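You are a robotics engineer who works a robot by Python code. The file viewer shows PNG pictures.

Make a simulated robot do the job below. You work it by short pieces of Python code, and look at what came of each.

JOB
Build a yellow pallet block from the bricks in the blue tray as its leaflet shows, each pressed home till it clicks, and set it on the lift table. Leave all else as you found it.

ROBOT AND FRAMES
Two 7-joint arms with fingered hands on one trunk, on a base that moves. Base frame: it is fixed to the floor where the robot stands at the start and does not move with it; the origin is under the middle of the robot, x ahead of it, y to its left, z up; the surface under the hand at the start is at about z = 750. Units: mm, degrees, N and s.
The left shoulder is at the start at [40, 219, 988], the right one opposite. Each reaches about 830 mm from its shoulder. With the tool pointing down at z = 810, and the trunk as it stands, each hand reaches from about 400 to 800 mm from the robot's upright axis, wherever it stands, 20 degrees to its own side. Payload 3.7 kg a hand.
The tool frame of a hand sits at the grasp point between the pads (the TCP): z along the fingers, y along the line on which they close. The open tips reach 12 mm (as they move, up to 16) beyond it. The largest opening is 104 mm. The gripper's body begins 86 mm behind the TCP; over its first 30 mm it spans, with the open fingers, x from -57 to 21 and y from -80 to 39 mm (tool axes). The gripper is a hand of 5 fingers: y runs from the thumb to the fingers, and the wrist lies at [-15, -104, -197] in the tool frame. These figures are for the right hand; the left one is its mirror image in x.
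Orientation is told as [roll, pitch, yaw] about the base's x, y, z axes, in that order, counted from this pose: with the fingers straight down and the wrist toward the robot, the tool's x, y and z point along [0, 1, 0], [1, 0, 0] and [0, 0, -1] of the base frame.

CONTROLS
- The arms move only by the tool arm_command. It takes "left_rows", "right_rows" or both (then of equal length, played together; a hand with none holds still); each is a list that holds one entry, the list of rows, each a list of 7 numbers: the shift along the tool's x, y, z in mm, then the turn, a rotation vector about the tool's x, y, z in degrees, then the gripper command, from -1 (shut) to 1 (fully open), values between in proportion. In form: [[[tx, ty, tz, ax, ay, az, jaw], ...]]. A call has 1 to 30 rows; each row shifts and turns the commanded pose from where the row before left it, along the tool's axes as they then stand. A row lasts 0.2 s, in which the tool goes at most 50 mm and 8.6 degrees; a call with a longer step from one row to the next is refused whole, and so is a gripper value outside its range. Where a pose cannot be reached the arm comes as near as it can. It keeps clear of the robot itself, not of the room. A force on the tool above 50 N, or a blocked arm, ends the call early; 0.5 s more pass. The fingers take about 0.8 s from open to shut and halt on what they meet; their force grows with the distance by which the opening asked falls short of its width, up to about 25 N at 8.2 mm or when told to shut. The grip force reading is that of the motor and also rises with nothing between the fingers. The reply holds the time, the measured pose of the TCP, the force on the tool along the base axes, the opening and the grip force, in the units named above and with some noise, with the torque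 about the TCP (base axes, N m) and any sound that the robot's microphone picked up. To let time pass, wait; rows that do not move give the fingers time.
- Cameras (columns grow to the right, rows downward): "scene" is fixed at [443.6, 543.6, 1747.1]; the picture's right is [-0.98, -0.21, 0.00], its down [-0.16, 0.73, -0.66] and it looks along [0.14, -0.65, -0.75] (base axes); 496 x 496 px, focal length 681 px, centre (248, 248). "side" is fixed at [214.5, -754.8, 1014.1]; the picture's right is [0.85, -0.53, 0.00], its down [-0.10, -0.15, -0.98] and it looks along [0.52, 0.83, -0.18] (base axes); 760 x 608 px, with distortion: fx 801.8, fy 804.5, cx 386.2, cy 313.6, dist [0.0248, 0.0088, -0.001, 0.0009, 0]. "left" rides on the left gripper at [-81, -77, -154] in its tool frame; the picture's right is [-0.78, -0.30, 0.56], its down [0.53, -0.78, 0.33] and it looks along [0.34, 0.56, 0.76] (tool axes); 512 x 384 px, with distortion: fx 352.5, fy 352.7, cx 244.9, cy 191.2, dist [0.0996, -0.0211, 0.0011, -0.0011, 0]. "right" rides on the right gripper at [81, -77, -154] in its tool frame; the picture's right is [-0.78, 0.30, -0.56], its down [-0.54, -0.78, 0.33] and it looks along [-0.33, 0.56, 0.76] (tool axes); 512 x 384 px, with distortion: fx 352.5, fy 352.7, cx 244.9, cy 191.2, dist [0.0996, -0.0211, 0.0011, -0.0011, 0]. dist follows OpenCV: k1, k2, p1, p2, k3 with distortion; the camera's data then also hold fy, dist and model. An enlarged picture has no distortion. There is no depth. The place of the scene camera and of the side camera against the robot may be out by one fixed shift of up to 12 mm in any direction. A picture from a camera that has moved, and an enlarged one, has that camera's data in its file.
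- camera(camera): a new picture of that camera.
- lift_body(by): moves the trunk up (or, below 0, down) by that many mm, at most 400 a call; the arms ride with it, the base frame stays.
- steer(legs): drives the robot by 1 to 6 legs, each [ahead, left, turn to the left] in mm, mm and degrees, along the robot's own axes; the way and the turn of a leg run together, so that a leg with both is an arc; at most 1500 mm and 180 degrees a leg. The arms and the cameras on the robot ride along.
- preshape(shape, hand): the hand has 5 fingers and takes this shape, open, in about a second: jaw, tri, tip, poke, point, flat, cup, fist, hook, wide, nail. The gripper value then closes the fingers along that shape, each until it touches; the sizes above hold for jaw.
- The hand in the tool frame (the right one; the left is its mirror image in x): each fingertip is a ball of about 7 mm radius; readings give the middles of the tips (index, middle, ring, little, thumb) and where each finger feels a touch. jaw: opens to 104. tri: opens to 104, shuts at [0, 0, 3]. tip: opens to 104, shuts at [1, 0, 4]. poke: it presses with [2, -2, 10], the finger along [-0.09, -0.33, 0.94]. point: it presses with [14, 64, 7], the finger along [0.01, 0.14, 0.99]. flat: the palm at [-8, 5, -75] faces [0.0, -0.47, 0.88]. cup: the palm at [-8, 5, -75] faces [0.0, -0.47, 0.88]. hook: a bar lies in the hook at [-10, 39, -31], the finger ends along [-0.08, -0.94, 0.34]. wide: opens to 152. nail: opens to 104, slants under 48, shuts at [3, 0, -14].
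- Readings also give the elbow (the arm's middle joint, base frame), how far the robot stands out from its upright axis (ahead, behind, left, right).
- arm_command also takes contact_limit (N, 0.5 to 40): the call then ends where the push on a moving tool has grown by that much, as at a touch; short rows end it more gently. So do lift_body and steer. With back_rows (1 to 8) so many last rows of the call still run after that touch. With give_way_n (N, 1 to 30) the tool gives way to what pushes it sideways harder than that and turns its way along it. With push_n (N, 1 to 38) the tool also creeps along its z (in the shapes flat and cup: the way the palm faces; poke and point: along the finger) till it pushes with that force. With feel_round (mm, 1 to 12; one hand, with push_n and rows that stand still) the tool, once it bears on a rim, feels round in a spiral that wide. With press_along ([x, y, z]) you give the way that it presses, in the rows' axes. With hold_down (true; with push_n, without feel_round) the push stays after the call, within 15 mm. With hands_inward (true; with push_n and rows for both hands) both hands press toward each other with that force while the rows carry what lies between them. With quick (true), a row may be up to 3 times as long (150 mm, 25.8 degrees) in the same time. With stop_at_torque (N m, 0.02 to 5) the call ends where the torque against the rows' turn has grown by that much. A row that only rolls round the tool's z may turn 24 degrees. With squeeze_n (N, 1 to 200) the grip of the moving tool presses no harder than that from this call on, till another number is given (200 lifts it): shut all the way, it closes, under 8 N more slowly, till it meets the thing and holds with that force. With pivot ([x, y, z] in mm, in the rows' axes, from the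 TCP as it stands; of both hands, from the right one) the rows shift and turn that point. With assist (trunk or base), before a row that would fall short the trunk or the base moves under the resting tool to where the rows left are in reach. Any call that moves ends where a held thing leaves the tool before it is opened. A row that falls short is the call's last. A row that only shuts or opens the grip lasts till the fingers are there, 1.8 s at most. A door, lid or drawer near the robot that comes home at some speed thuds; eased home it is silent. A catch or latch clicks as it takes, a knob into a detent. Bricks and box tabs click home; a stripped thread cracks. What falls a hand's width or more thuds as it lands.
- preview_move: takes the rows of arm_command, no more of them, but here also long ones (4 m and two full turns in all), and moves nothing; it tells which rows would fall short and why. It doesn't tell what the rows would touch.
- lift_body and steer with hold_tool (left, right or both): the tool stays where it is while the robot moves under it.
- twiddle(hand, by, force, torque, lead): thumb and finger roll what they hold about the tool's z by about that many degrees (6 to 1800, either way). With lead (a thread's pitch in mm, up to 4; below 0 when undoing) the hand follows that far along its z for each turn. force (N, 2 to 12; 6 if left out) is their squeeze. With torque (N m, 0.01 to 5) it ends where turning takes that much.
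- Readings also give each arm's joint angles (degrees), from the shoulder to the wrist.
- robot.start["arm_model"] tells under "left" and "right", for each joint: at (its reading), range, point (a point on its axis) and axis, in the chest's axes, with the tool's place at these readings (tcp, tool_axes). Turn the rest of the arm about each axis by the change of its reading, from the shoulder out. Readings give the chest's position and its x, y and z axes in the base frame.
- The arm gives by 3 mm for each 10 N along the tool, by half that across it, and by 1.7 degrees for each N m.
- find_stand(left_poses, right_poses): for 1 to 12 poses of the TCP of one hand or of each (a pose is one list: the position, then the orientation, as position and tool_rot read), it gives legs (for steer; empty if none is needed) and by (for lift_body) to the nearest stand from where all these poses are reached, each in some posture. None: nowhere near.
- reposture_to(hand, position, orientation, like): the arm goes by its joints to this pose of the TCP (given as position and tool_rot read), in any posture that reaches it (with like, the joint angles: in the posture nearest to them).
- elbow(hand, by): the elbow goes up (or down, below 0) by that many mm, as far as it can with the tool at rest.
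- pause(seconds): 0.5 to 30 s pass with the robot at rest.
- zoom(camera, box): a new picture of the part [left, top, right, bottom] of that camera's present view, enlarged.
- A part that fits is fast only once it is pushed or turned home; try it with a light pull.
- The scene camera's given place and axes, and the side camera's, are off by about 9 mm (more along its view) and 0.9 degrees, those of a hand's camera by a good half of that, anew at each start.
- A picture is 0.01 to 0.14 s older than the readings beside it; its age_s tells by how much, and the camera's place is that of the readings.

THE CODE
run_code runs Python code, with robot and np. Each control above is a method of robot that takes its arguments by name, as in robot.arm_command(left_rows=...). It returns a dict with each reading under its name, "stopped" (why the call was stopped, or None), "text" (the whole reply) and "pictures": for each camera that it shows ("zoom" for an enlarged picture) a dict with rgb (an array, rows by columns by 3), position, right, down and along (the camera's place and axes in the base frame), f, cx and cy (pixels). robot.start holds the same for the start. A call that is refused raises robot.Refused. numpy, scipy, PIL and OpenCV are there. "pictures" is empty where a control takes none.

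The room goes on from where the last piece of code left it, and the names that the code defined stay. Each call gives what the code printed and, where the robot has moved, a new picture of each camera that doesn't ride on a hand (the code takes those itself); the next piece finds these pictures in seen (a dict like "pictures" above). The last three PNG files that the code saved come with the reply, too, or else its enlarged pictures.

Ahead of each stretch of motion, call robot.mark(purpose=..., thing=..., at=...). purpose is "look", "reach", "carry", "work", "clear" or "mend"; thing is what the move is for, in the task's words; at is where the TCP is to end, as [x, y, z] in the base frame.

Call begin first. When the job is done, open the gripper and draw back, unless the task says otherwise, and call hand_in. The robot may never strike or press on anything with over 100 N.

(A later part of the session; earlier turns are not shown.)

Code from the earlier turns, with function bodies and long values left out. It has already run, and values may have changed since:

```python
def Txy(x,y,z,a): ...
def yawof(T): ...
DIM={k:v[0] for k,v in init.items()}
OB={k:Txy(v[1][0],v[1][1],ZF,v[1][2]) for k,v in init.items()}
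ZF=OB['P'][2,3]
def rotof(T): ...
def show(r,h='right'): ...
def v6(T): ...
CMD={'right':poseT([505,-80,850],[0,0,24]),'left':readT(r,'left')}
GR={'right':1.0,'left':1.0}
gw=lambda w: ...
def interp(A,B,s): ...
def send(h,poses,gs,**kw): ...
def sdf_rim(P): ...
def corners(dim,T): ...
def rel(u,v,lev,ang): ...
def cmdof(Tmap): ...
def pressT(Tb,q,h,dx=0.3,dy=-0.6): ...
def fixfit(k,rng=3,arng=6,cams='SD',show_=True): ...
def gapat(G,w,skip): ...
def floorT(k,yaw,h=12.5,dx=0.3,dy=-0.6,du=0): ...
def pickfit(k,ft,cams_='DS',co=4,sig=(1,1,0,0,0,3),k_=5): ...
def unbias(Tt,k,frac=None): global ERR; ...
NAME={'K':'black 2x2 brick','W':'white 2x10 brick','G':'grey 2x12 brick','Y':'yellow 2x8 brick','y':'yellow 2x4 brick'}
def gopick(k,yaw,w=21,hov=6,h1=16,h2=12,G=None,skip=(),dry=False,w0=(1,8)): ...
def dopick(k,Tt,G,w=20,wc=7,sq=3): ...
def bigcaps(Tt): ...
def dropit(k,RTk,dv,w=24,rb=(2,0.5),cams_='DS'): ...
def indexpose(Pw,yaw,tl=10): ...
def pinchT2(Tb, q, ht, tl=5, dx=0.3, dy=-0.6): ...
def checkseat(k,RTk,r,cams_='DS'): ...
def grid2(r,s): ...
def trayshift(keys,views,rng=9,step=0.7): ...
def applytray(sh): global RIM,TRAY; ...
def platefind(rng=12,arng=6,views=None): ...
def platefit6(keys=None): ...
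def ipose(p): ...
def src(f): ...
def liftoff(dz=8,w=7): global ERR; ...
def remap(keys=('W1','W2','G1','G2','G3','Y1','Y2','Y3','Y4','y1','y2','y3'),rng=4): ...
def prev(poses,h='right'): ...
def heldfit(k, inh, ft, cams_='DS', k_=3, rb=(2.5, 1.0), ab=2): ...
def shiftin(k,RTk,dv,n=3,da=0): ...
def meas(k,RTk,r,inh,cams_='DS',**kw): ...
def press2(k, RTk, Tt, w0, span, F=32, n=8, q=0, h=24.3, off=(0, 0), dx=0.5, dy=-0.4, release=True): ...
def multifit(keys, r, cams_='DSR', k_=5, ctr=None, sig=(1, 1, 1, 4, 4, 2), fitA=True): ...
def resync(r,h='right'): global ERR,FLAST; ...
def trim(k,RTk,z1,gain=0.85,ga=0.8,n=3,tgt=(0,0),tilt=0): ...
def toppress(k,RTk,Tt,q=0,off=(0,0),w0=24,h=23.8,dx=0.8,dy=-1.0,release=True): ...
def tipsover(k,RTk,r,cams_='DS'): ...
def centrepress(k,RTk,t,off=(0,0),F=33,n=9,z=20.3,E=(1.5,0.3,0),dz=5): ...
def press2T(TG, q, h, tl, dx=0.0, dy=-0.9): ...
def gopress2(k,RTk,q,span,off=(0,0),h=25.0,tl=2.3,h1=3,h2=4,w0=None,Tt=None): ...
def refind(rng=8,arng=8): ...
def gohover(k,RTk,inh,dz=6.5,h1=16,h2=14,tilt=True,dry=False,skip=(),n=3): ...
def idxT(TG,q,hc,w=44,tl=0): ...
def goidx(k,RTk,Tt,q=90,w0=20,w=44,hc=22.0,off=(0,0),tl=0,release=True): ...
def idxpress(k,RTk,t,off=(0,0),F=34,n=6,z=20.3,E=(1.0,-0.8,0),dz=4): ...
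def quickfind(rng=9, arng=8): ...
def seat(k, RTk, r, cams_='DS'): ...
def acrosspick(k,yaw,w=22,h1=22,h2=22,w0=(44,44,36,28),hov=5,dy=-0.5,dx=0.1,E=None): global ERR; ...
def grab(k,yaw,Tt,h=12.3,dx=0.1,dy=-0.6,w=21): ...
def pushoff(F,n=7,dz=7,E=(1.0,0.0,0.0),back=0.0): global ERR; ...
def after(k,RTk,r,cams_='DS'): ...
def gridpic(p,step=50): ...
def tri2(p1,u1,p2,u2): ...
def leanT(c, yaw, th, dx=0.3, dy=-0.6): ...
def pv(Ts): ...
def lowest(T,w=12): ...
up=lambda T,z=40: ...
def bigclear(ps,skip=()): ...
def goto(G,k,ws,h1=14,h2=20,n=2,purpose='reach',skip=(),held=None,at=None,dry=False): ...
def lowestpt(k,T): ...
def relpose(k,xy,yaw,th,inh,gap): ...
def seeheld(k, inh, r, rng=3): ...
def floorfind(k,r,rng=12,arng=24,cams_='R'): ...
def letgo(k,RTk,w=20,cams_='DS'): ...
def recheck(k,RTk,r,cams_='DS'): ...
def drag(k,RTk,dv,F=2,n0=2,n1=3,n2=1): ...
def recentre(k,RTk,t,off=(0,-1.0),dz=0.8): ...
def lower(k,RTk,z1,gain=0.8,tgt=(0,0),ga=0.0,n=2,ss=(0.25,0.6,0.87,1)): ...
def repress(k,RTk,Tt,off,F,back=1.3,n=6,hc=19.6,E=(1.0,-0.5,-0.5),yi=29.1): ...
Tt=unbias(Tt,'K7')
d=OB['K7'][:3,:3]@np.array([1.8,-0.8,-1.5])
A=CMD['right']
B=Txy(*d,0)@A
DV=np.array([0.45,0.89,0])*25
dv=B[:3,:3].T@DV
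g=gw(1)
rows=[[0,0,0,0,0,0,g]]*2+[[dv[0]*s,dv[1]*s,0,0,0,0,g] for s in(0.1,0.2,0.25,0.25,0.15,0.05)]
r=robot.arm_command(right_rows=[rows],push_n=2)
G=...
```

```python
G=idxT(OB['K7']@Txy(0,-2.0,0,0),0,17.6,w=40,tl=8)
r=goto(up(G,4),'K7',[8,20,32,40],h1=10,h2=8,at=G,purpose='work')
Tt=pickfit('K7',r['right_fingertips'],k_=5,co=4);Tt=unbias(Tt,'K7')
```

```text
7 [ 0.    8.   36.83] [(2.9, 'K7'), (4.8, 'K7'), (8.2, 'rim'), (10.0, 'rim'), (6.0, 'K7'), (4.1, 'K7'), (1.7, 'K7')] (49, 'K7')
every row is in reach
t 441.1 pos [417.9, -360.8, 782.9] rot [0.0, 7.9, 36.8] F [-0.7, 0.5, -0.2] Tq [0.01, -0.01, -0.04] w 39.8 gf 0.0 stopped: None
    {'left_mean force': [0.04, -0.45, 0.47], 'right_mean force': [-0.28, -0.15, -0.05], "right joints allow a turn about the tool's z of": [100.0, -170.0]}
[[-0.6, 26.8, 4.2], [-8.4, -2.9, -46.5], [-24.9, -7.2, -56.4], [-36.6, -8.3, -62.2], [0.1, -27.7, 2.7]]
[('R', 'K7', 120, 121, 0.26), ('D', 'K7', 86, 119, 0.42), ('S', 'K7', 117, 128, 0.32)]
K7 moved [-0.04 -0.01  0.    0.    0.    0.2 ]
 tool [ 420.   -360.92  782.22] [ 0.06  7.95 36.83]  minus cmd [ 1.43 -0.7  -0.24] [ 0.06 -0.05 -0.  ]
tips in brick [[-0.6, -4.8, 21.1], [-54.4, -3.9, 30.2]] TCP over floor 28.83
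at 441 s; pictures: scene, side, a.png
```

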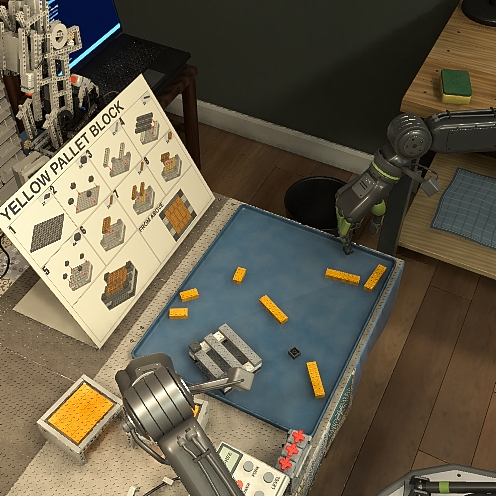

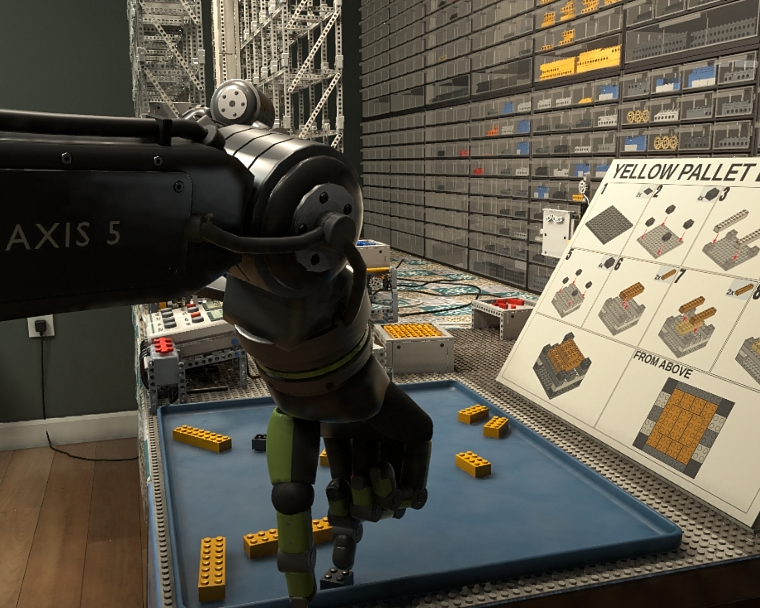

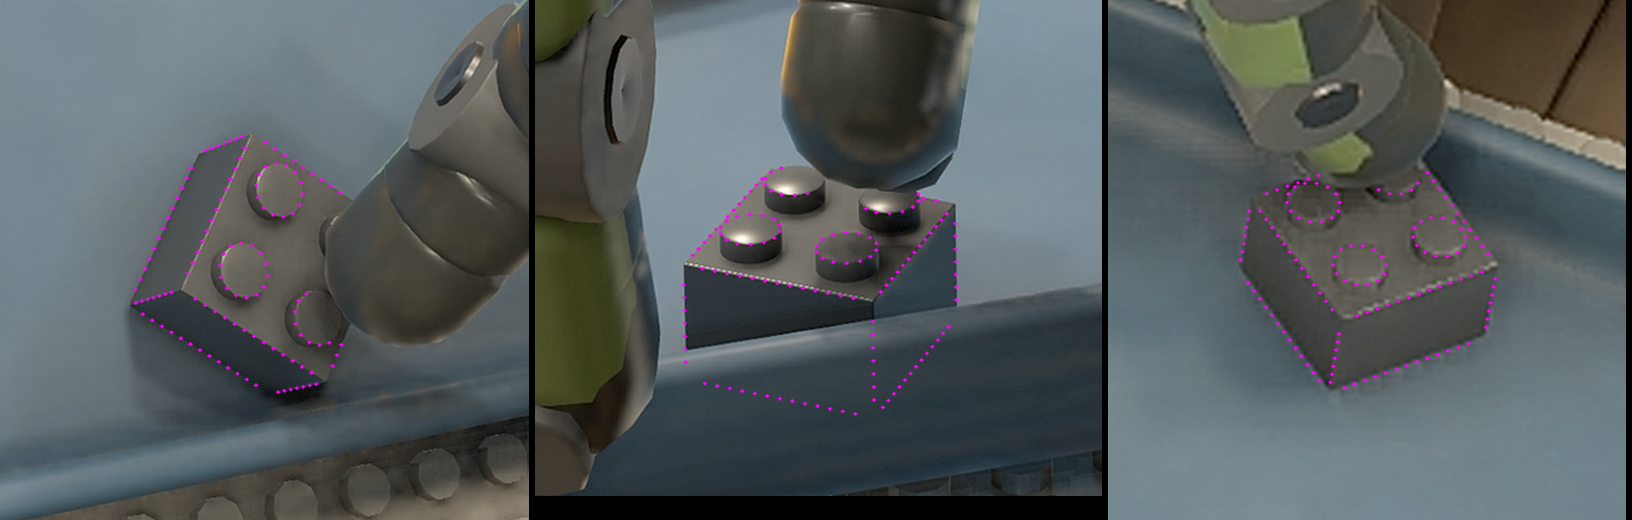

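```python
d=OB['K7'][:3,:3]@np.array([0.2,3.2,-2.2]);A=CMD['right'];B=Txy(*d,0)@A
DV=np.array([0.4,0.92,0])*25
robot.mark(purpose='work',thing=NAME['K'],at=(B[:3,3]+DV).tolist())
r=send('right',[Txy(0,0,1.2,0)@B,B],GR['right'])
dv=B[:3,:3].T@DV;g=GR['right'];pa=(B[:3,:3].T@np.array([0,0,-1.])).tolist()
rows=[[0,0,0,0,0,0,g]]*2+[[dv[0]*s,dv[1]*s,dv[2]*s,0,0,0,g] for s in(0.08,0.17,0.25,0.25,0.17,0.08)]
r=robot.arm_command(right_rows=[rows],push_n=2,press_along=pa);show(r);CMD['right'][:3,3]=r['right_position'];ERR=np.array([1.5,0,-0.5])
OB['K7']=Txy(*DV,0)@OB['K7']
floorfind('K7',r,rng=8,arng=30,cams_='DS');print(v6(OB['K7']),r['right_fingertips'])
```

```text
t 441.8 pos [416.6, -359.4, 780.9] rot [0.0, 7.7, 36.8] F [-0.2, 0.1, 0.0] Tq [-0.02, -0.01, 0.0] w 39.8 gf 0.0 stopped: None
    {"right joints allow a turn about the tool's z of": [100.0, -170.0]}
t 443.9 pos [425.4, -334.6, 779.0] rot [0.2, 7.9, 36.9] F [0.0, 0.1, -0.2] Tq [0.02, -0.01, 0.02] w 39.8 gf 0.0 stopped: None
    {"right joints allow a turn about the tool's z of": [90.0, -170.0]}
[(28, np.float64(-3.0), [1.6, -8.0, 0.0]), (27, np.float64(-6.0), [1.6, -8.0, 0.0]), (27, np.float64(0.0), [1.6, -8.0, 0.0])]
[ 450.62 -326.95  750.61    0.      0.     34.04] [[0.5, 27.9, 3.5], [-9.3, -3.9, -47.1], [-24.9, -7.2, -56.4], [-36.6, -8.3, -62.2], [0.1, -27.7, 2.7]]
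at 444 s; pictures: scene, side, b.png
```

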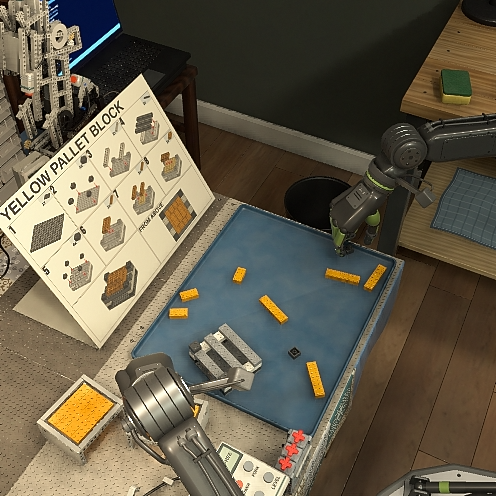

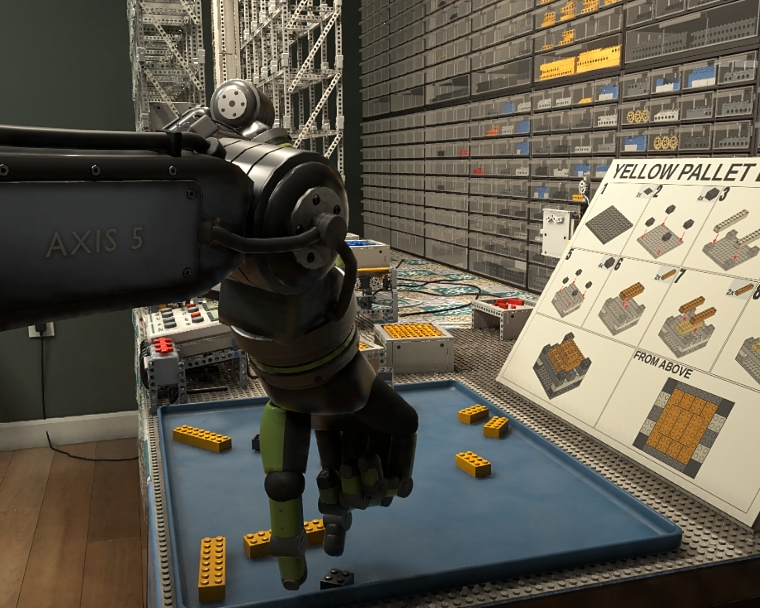

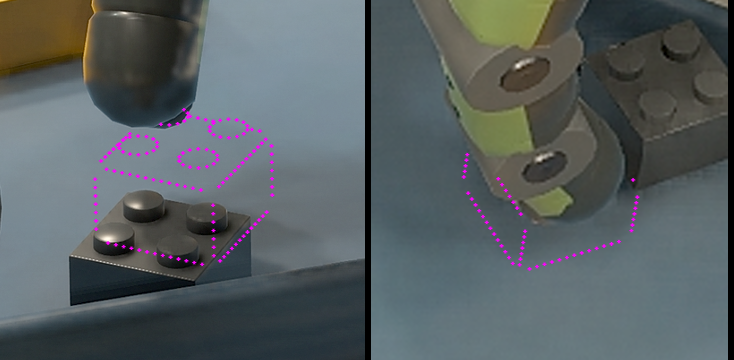

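```python
OB['K7']=Txy(439,-342,ZF,37)
floorfind('K7',r,rng=3,arng=9,cams_='DS');print(v6(OB['K7']))
ERR=np.array([2.1,-0.1,-0.7])
G=idxT(OB['K7']@Txy(0,-1.0,0,0),0,16.3,w=40,tl=8);A=CMD['right'];B=cmdof(G)
robot.mark(purpose='work',thing=NAME['K'],at=G[:3,3].tolist())
r=send('right',[Txy(0,0,4,0)@interp(A,B,.15),Txy(0,0,6,0)@interp(A,B,.55),Txy(0,0,6,0)@interp(A,B,.92),Txy(0,0,4,0)@B,Txy(0,0,2,0)@B,B,B],GR['right'])
Tt=pickfit('K7',r['right_fingertips'],k_=5,co=4);Tt=unbias(Tt,'K7')
```

```text
[(87, np.float64(0.0), [-0.6, -1.4, 0.0]), (76, np.float64(-3.0), [-0.6, -1.4, 0.0]), (76, np.float64(3.0), [-0.6, -1.4, 0.0])]
[ 438.4  -343.4   750.78    0.      0.     37.  ]
t 445.4 pos [416.2, -362.8, 780.7] rot [0.0, 7.6, 36.8] F [0.5, -0.4, 5.2] Tq [0.08, -0.12, -0.03] w 39.8 gf 0.0 stopped: None
    {'right_touch': [[2.9, 28.4, 11.5], None, None, None, None], "right joints allow a turn about the tool's z of": [100.0, -170.0]}
[('R', 'K7', 105, 108, 0.26), ('D', 'K7', 49, 83, 0.32), ('S', 'K7', 103, 109, 0.28)]
K7 moved [-0.13 -0.15  0.    0.    0.   -0.26]
 tool [ 418.02 -362.08  778.98] [ 0.04  7.94 36.96]  minus cmd [ 2.45 -2.42  0.94] [ 0.04 -0.06 -0.04]
tips in brick [[-1.4, -3.1, 17.6], [-55.2, -3.0, 26.7]] TCP over floor 25.58
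at 445 s; pictures: scene, side, b.png, a.png
```

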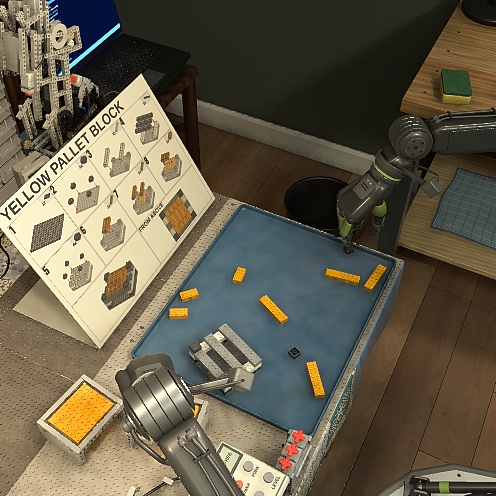

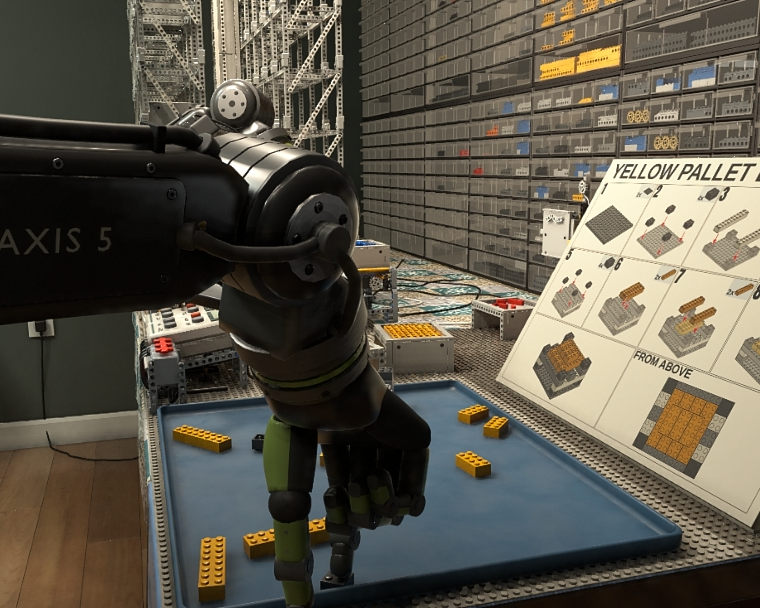

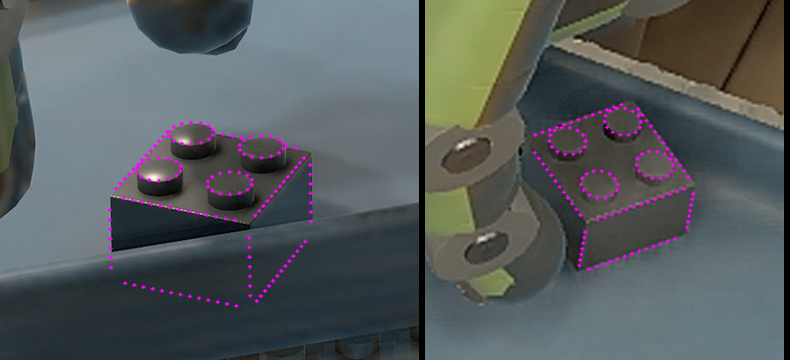

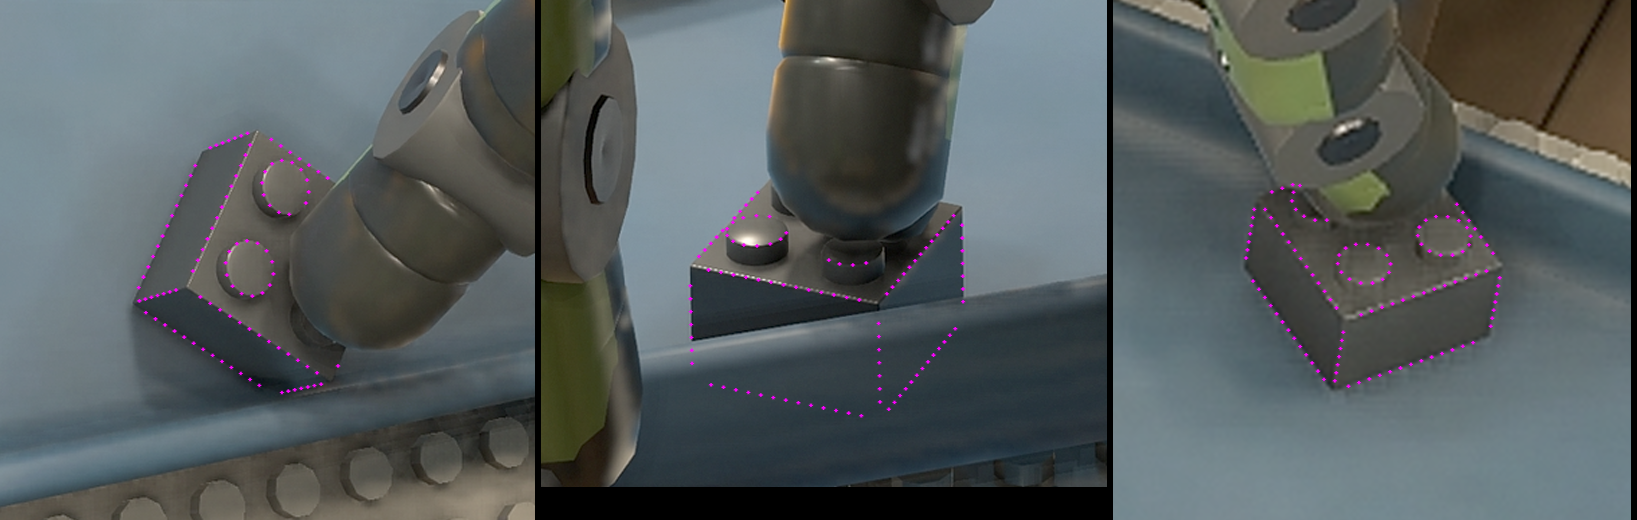

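```python
A=CMD['right'];B=Txy(DV[0],DV[1],0.5,0)@A
robot.mark(purpose='work',thing=NAME['K'],at=B[:3,3].tolist())
r=send('right',[Txy(0,0,0.5*(1-s),0)@interp(A,B,s) for s in(0.07,0.22,0.45,0.7,0.9,1)],GR['right'])
OB['K7']=Txy(*DV,0)@OB['K7']
floorfind('K7',r,rng=10,arng=30,cams_='DS');print(v6(OB['K7']),r['right_fingertips'])
```

```text
t 447.1 pos [426.9, -339.8, 779.0] rot [0.0, 7.9, 36.9] F [0.2, 0.6, -0.4] Tq [0.02, -0.02, -0.02] w 38.4 gf 0.0 stopped: None
    {"right joints allow a turn about the tool's z of": [90.0, -170.0]}
[(50, np.float64(21.0), [-2.0, -10.0, 0.0]), (49, np.float64(24.0), [-2.0, -10.0, 0.0]), (48, np.float64(27.0), [-2.8, -10.0, 0.0])]
[ 446.39 -330.6   750.78    0.      0.     57.74] [[0.3, 28.1, 5.1], [-9.3, -3.9, -47.1], [-24.9, -7.2, -56.4], [-36.6, -8.3, -62.2], [0.1, -27.7, 2.7]]
at 447 s; pictures: scene, side, b.png
```

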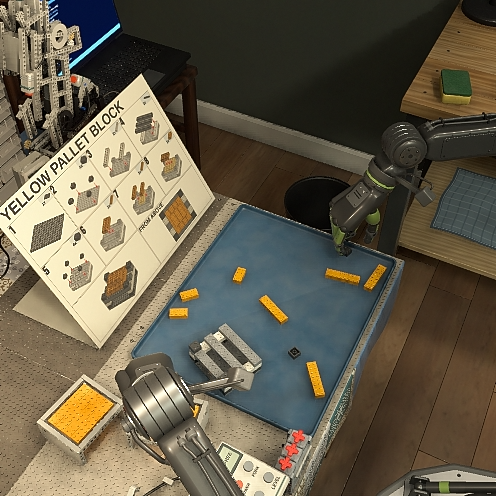

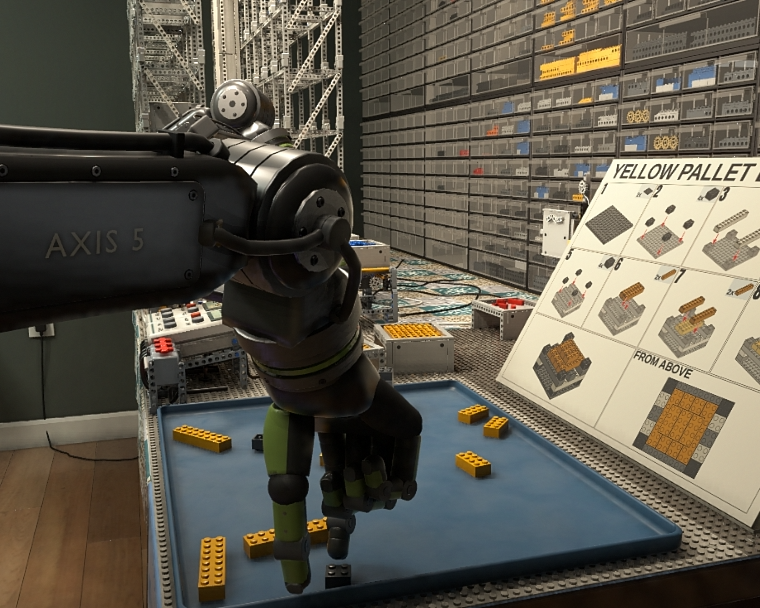

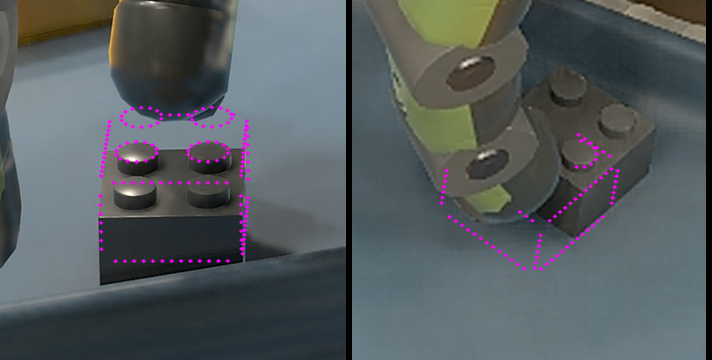

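```python
OB['K7']=Txy(442,-338,ZF,58)
floorfind('K7',r,rng=4,arng=9,cams_='DS');fixfit('K7',rng=1,arng=2)
a=yawof(OB['K7'])
for da in(0,5,10):
  for w in(19,22):
    G=floorT('K7',a-90,h=12.3,dx=0.1,dy=-0.5)@Txy(0,0,0,-da);print(rotof(G),w,gapat(G,w,()),gapat(G,w,('K7',)))
G=floorT('K7',a,h=12.3,dx=0.1,dy=-0.5);print(rotof(G),gapat(G,19,('K7',)))
G=floorT('K7',a-90,h=12.3);print(pv([up(G),G]))
```

```text
[(77, np.float64(0.0), [-0.0, -0.0, 0.0]), (73, np.float64(6.0), [-0.0, 0.8, 0.0]), (67, np.float64(3.0), [-0.0, -0.0, 0.0])]
[('S', 'K7', 40, 47, 0.33), ('D', 'K7', 125, 143, 0.69)]
K7 moved [ 0.62 -0.07  1.28] now [ 442.39 -337.51   59.28]
[  0.     0.   -30.72] 19 [(0.9, 'K7'), (4.4, 'rim')] [(4.4, 'rim'), (38.2, 'Y3')]
[  0.     0.   -30.72] 22 [(2.4, 'K7'), (4.0, 'rim')] [(4.0, 'rim'), (36.8, 'Y3')]
[  0.     0.   -25.72] 19 [(0.8, 'K7'), (5.9, 'rim')] [(5.9, 'rim'), (37.9, 'Y3')]
[  0.     0.   -25.72] 22 [(2.3, 'K7'), (5.6, 'rim')] [(5.6, 'rim'), (36.5, 'Y3')]
[  0.     0.   -20.72] 19 [(0.6, 'K7'), (7.5, 'rim')] [(7.5, 'rim'), (37.8, 'Y3')]
[  0.     0.   -20.72] 22 [(2.1, 'K7'), (7.3, 'rim')] [(7.3, 'rim'), (36.5, 'Y3')]
[ 0.    0.   59.28] [(-7.8, 'rim'), (30.4, 'Y2')]
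every row is in reach
at 447 s; pictures: scene, side, b.png
```

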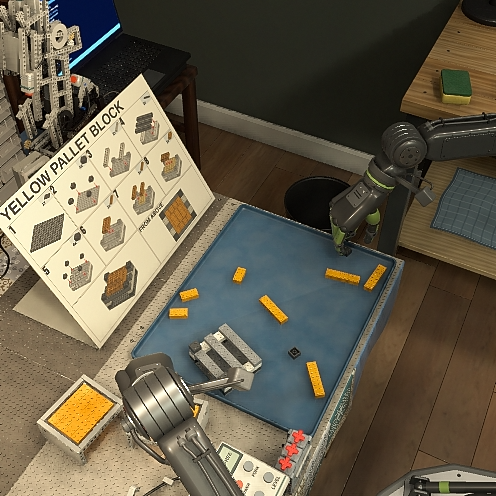

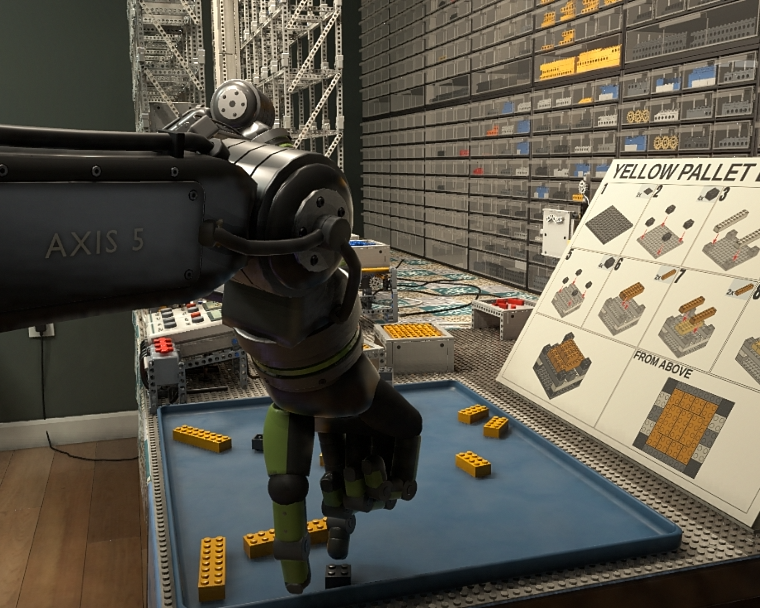

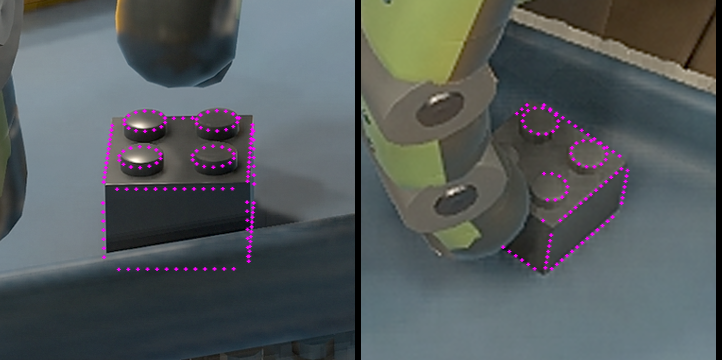

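```python
ERR=np.array([1.8,-0.5,-0.7])
r,Tt=acrosspick('K7',-31,w=22,h1=8,h2=8,hov=8,w0=(38,38,34,30,26))
```

```text
12 [  0.     0.   -30.72] [(3.1, 'K7'), (5.2, 'K7'), (5.4, 'K7'), (4.8, 'K7'), (4.9, 'K7'), (5.3, 'K7'), (5.8, 'K7'), (6.5, 'K7'), (6.9, 'K7'), (6.9, 'K7'), (6.5, 'K7'), (3.9, 'K7')]
every row is in reach
t 450.1 pos [441.6, -338.7, 775.8] rot [-0.2, -0.1, -30.9] F [-0.4, -0.1, 0.0] Tq [0.01, 0.01, 0.0] w 21.4 gf 0.0 stopped: None
    {'left_mean force': [-0.26, 0.15, 0.28], 'right_mean force': [-0.2, -0.19, 0.04], "right joints allow a turn about the tool's z of": [40.0, -240.0]}
[[0.2, 18.4, 3.8], [-8.5, -3.7, -47.6], [-24.9, -7.2, -56.4], [-36.6, -8.3, -62.2], [-0.6, -19.4, 3.0]]
[('R', 'K7', 120, 129, 0.29), ('D', 'K7', 121, 145, 0.4), ('S', 'K7', 110, 128, 0.72)]
K7 moved [-0.63 -0.01  0.    0.    0.    0.16]
 tool [ 443.11 -338.38  775.17] [  0.01  -0.04 -30.84]  minus cmd [ 2.4  -1.35  0.68] [ 0.01 -0.04 -0.12]
tips in brick [[0.2, -19.9, 17.8], [-0.4, 18.0, 18.6]] TCP over floor 21.78
at 450 s; pictures: scene, side, a.png
```

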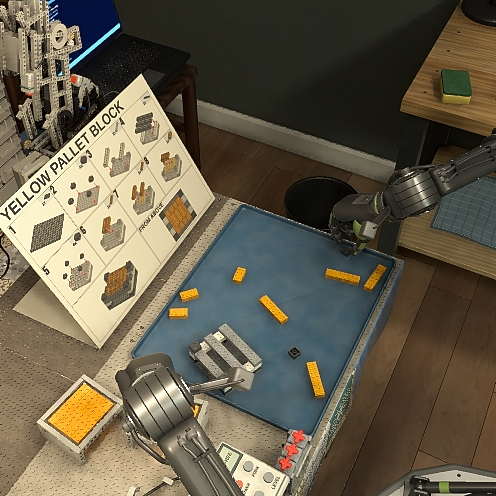

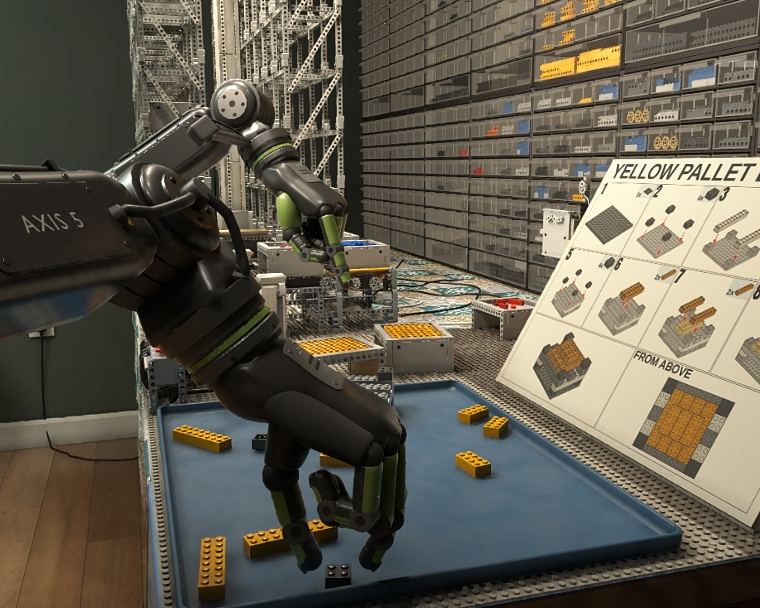

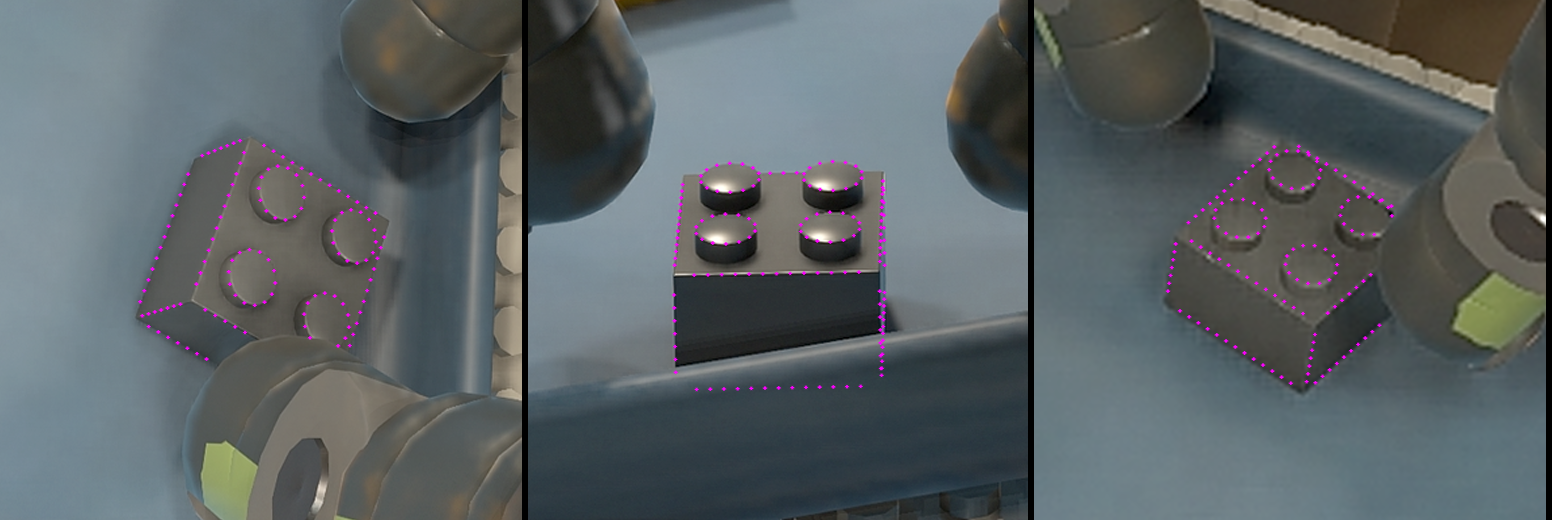

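```python
OB['K7']=OB['K7']@Txy(0,0,0,180);RK7=rel(40,-32,3,0)
r,Tt,inh=grab('K7',-31,Tt,h=12.3,w=21,dx=-0.9)
assert inh[2,3]<13.2 and 7<r['right_gripper_width']<14.5
WH=10;ERR=np.array([1.3,-1.0,0.0])
r=gohover('K7',RK7,inh,dz=6.5,h1=52,h2=22,tilt=False)
Tt,inh=meas('K7',RK7,r,inh,rb=(2.5,1.0),ab=6,co=4.5,sig=(2,2,2,8,8,6))
```

```text
t 451.5 pos [441.1, -336.6, 767.0] rot [-0.1, 0.1, -30.9] F [-3.1, 2.5, 5.6] Tq [0.09, 0.13, 0.0] w 12.3 gf 2.7 stopped: None
    {'left_mean force': [-0.31, -0.03, -0.01], 'right_mean force': [-1.68, 0.79, 5.7], 'right_touch': [[1.1, 6.7, 3.7], None, None, None, [2.7, -18.9, 11.2]], "right joints allow a turn about the tool's z of": [40.0, -240.0]}
[[0.8, 12.5, 3.9], [-8.2, -4.1, -47.6], [-24.7, -6.5, -57.0], [-36.1, -8.5, -64.0], [-0.5, -17.1, 4.0]]
[('R', 'K7', 116, 118, 0.31)]
in hand [ 0.19 -2.21 11.13 -0.77  0.47 88.65]  tips in brick [[-0.2, 14.8, 7.0], [0.4, -14.8, 7.3]]
19 [ 0.    0.   51.29] [(5.3, 'rim'), (6.3, 'rim'), (13.1, 'rim'), (24.9, 'rim'), (30.7, 'Y2'), (30.0, 'Y2'), (32.6, 'Y2'), (36.9, 'Y2'), (46.9, 'Y2'), (48.7, 'Y1'), (44.5, 'Y1'), (44.5, 'Y1'), (44.2, 'Y1'), (35.8, 'G3'), (21.2, 'G3'), (16.3, 'G3'), (12.8, 'G3'), (9.4, 'G3'), (4.7, 'G3')]
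every row is in reach
t 456.0 pos [626.6, -88.9, 806.1] rot [0.0, -0.1, 51.0] F [0.8, -0.7, -0.3] Tq [0.01, -0.02, 0.01] w 12.2 gf 2.8 stopped: None
    {'left_mean force': [0.17, -0.13, -0.05], 'right_mean force': [-0.06, -0.53, 0.26], 'right_touch': [[1.3, 7.4, 4.0], None, None, None, [0.1, -8.7, 2.5]], "right joints allow a turn about the tool's z of": [180.0, -80.0]}
[[0.8, 12.5, 3.9], [-8.2, -4.1, -52.7], [-25.8, -6.1, -60.5], [-35.6, -7.3, -66.2], [-0.3, -15.3, 3.3]]
plate moved [ 0.01 -0.14 -0.01]
 tool [627.29 -89.41 803.81] [ 0.   -0.21 51.02]  minus cmd [ 2.33 -2.81  0.84] [ 0.   -0.21 -0.28]
[('R', 'K7', 99, 106, 0.26), ('D', 'K7', 39, 50, 0.26), ('S', 'K7', 98, 103, 0.36)]
in hand [-0.73 -0.37 12.39  0.17 -0.91 87.79]  tips in brick [[-1.0, 12.8, 8.7], [-0.9, -15.0, 8.9]]
OFFSET [ 2.89  1.19  6.04 -0.46 -0.48  0.59]
at 456 s; pictures: scene, side, a.png
```

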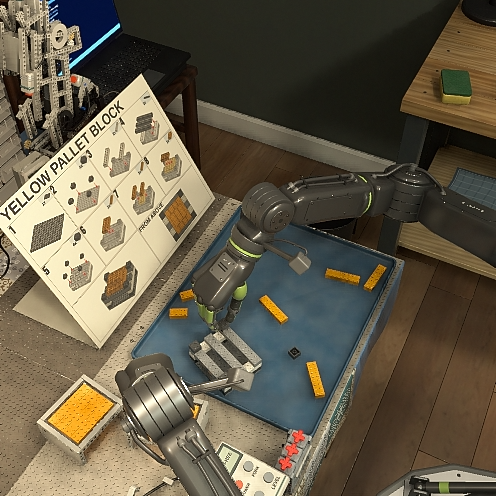

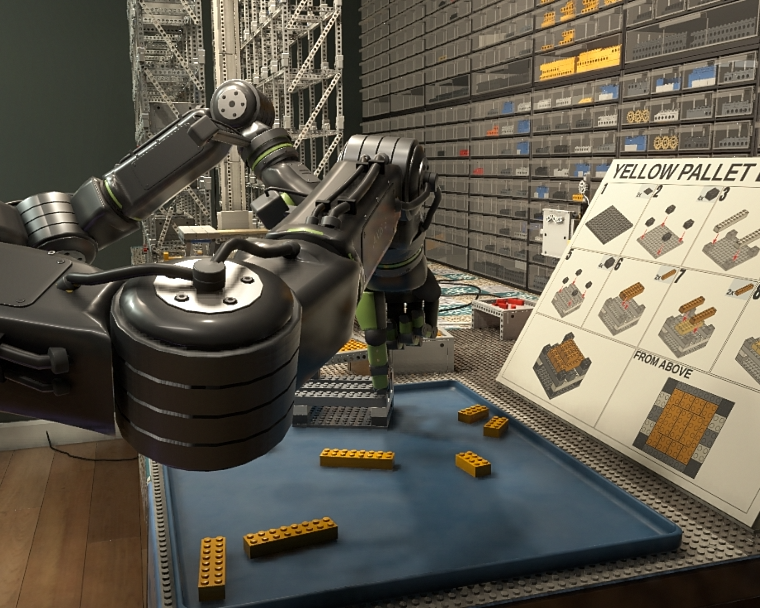

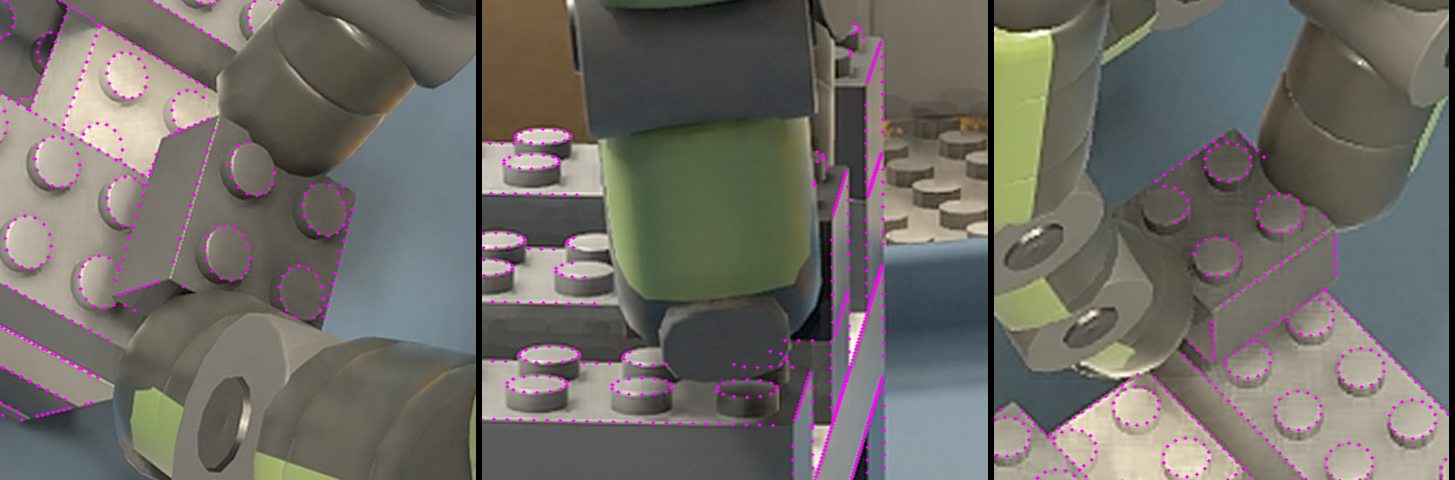

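```python
r=lower('K7',RK7,2.3,gain=0.7)
Tt,inh=meas('K7',RK7,r,inh)
```

```text
t 457.3 pos [624.6, -89.8, 800.2] rot [0.0, -0.1, 51.0] F [0.0, -0.5, 0.1] Tq [-0.02, 0.01, -0.01] w 12.2 gf 2.7 stopped: None
    {'left_mean force': [0.32, -0.37, -0.22], 'right_mean force': [0.15, -0.02, -0.28], 'right_touch': [[0.9, 7.2, 4.0], None, None, None, [-0.2, -9.1, 2.9]], "right joints allow a turn about the tool's z of": [180.0, -80.0]}
plate moved [ 0.04 -0.01 -0.  ]
 tool [625.59 -88.99 799.99] [-0.03 -0.18 50.96]  minus cmd [ 2.75 -2.95  0.75] [-0.03 -0.18 -0.33]
[('R', 'K7', 103, 106, 0.27), ('D', 'K7', 48, 50, 0.25), ('S', 'K7', 100, 104, 0.4)]
in hand [-0.72 -0.34 12.39  0.05 -0.67 87.64]  tips in brick [[-0.9, 12.8, 8.6], [-1.0, -15.0, 9.0]]
OFFSET [ 1.24  0.54  2.25 -0.27 -0.43  0.7 ]
at 457 s; pictures: scene, side, a.png
```

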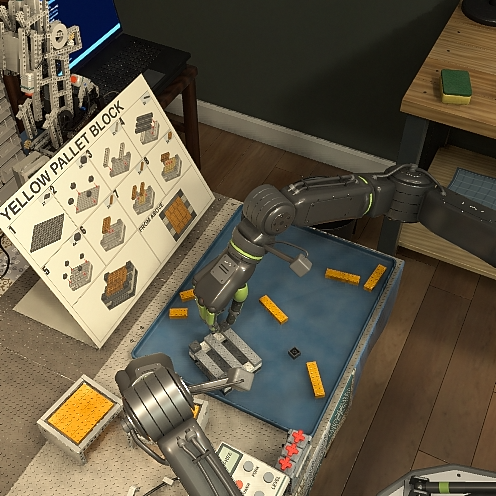

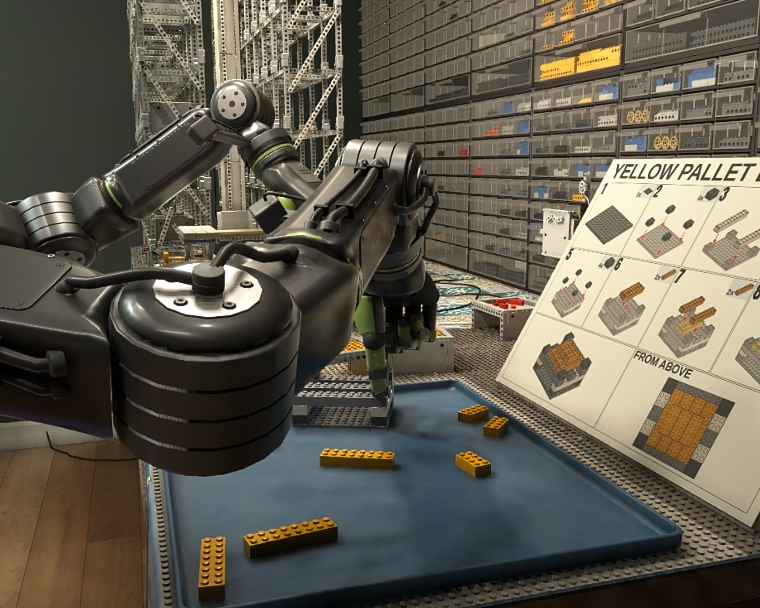

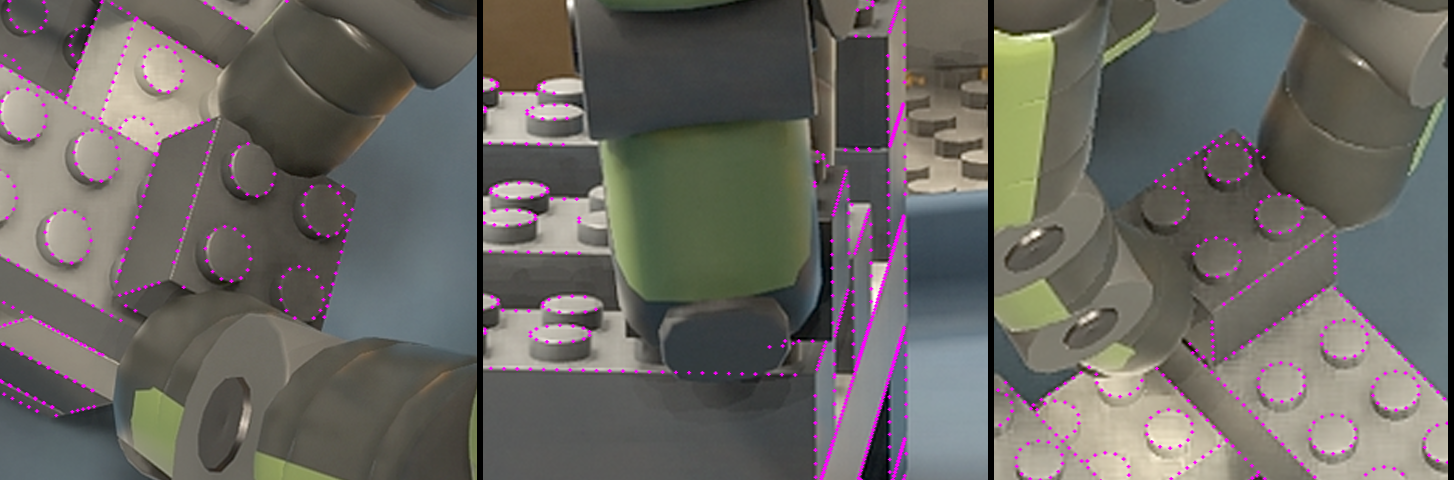

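```python
r=trim('K7',RK7,1.6,gain=0.9,ga=0,n=2)
Tt,inh=meas('K7',RK7,r,inh)
```

```text
t 458.7 pos [624.0, -88.9, 798.8] rot [0.0, -0.2, 51.0] F [0.6, 0.8, 3.0] Tq [-0.05, 0.02, 0.02] w 12.3 gf 3.4 stopped: None
    {'right_touch': [[0.8, 7.2, 4.3], None, None, None, [-0.1, -8.4, 3.0]], "right joints allow a turn about the tool's z of": [180.0, -80.0]}
plate moved [-0.13  0.16  0.09]
 tool [624.1  -88.3  798.65] [-0.03 -0.2  51.  ]  minus cmd [ 2.45 -2.55  0.06] [-0.03 -0.2  -0.3 ]
[('R', 'K7', 106, 108, 0.21), ('D', 'K7', 45, 52, 0.29), ('S', 'K7', 93, 103, 0.3)]
in hand [-1.04 -0.26 11.91 -0.87 -1.25 88.19]  tips in brick [[-1.2, 12.8, 8.1], [-1.0, -15.1, 8.6]]
OFFSET [ 0.04  0.03  1.35 -0.04 -1.39  0.08]
at 459 s; pictures: scene, side, a.png
```

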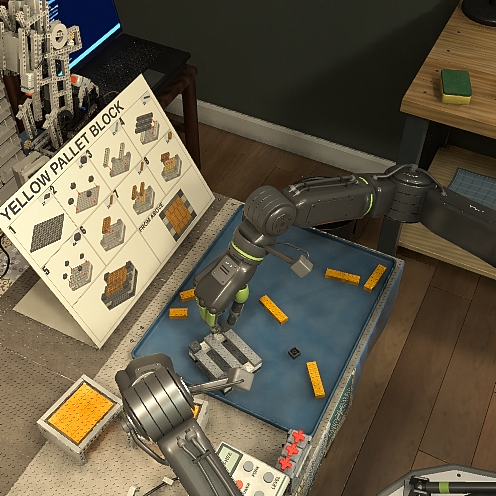

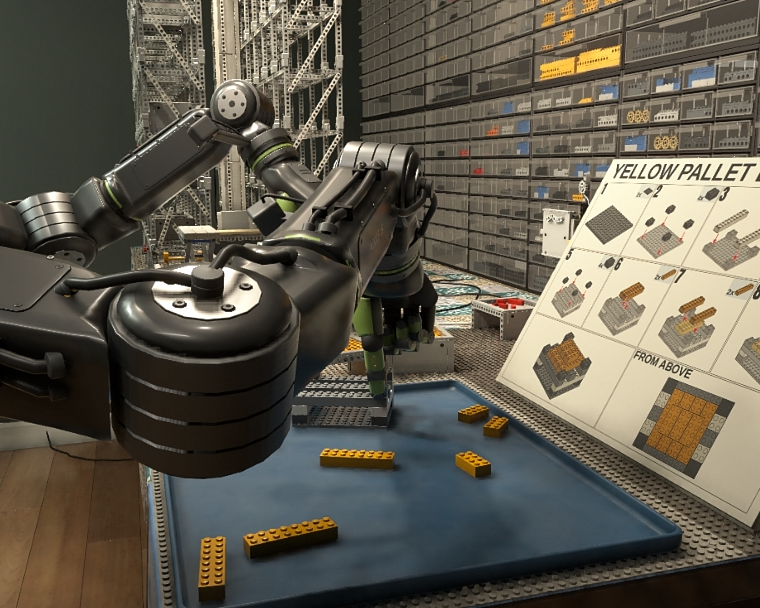

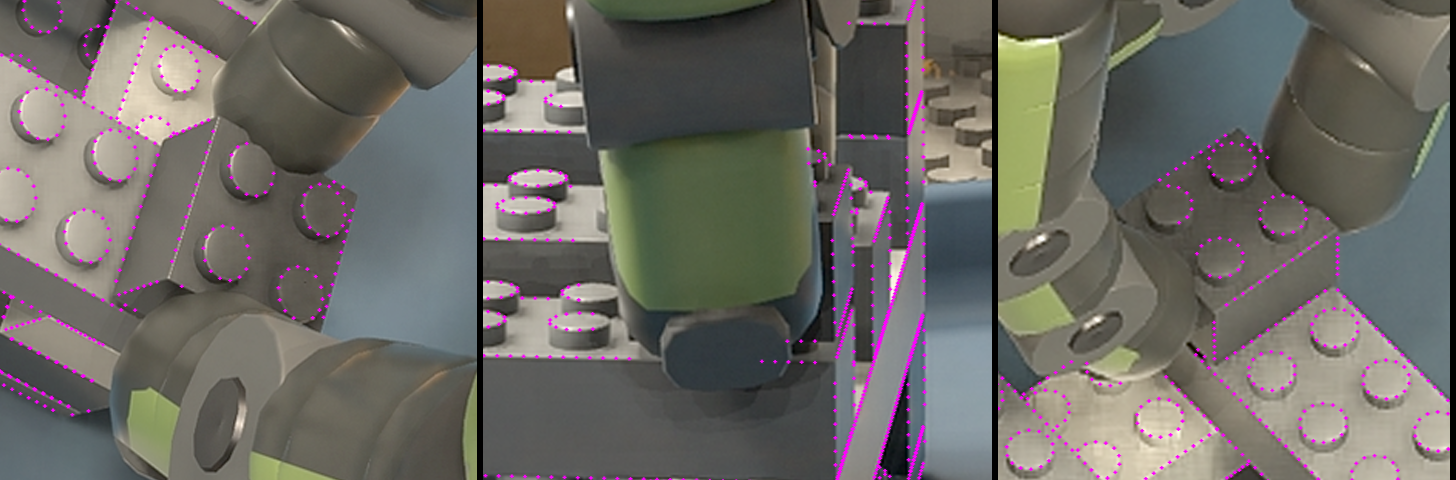

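```python
r=goidx('K7',RK7,Tt,w0=20,off=(2.3,-0.7),hc=22.5)
Tt,t=recheck('K7',RK7,r)
```

```text
t 460.0 pos [623.3, -88.5, 797.3] rot [0.0, -0.1, 51.0] F [-0.1, 0.3, 0.5] Tq [-0.01, -0.02, 0.01] w 18.5 gf 0.1 stopped: None
    {'left_mean force': [-0.09, 0.42, -0.06], 'right_mean force': [0.38, 0.27, 0.75], "right joints allow a turn about the tool's z of": [180.0, -80.0]}
t 461.7 pos [607.6, -114.7, 809.7] rot [0.0, 0.5, 52.8] F [-0.7, -0.7, -0.7] Tq [-0.03, -0.03, -0.04] w 41.2 gf 0.0 stopped: None
    {"right joints allow a turn about the tool's z of": [200.0, -90.0]}
[[0.2, 29.4, 4.0], [-7.9, -3.6, -47.8], [-25.4, -6.2, -56.1], [-36.1, -7.5, -62.1], [-0.4, -29.1, 3.3]]
plate moved [-0. -0.  0.]
 tool [ 608.62 -115.09  810.25] [ 0.06  0.28 52.74]  minus cmd [ 2.62 -3.34 -1.49] [ 0.02  0.06 -0.27]
[('R', 'K7', 112, 116, 0.2), ('D', 'K7', 40, 43, 0.38), ('S', 'K7', 110, 122, 0.3)]
in hand [ 2.85 30.52 23.47 -1.1  -0.41 89.96]  tips in brick [[3.0, -1.0, 19.4], [3.6, -59.5, 20.6]]
BRICK [ 0.03 -0.    1.25  0.17 -0.9   0.07] TIPS [[2.7, -1.0, 20.7], [3.3, -59.5, 21.7]]
at 462 s; pictures: scene, side, a.png
```

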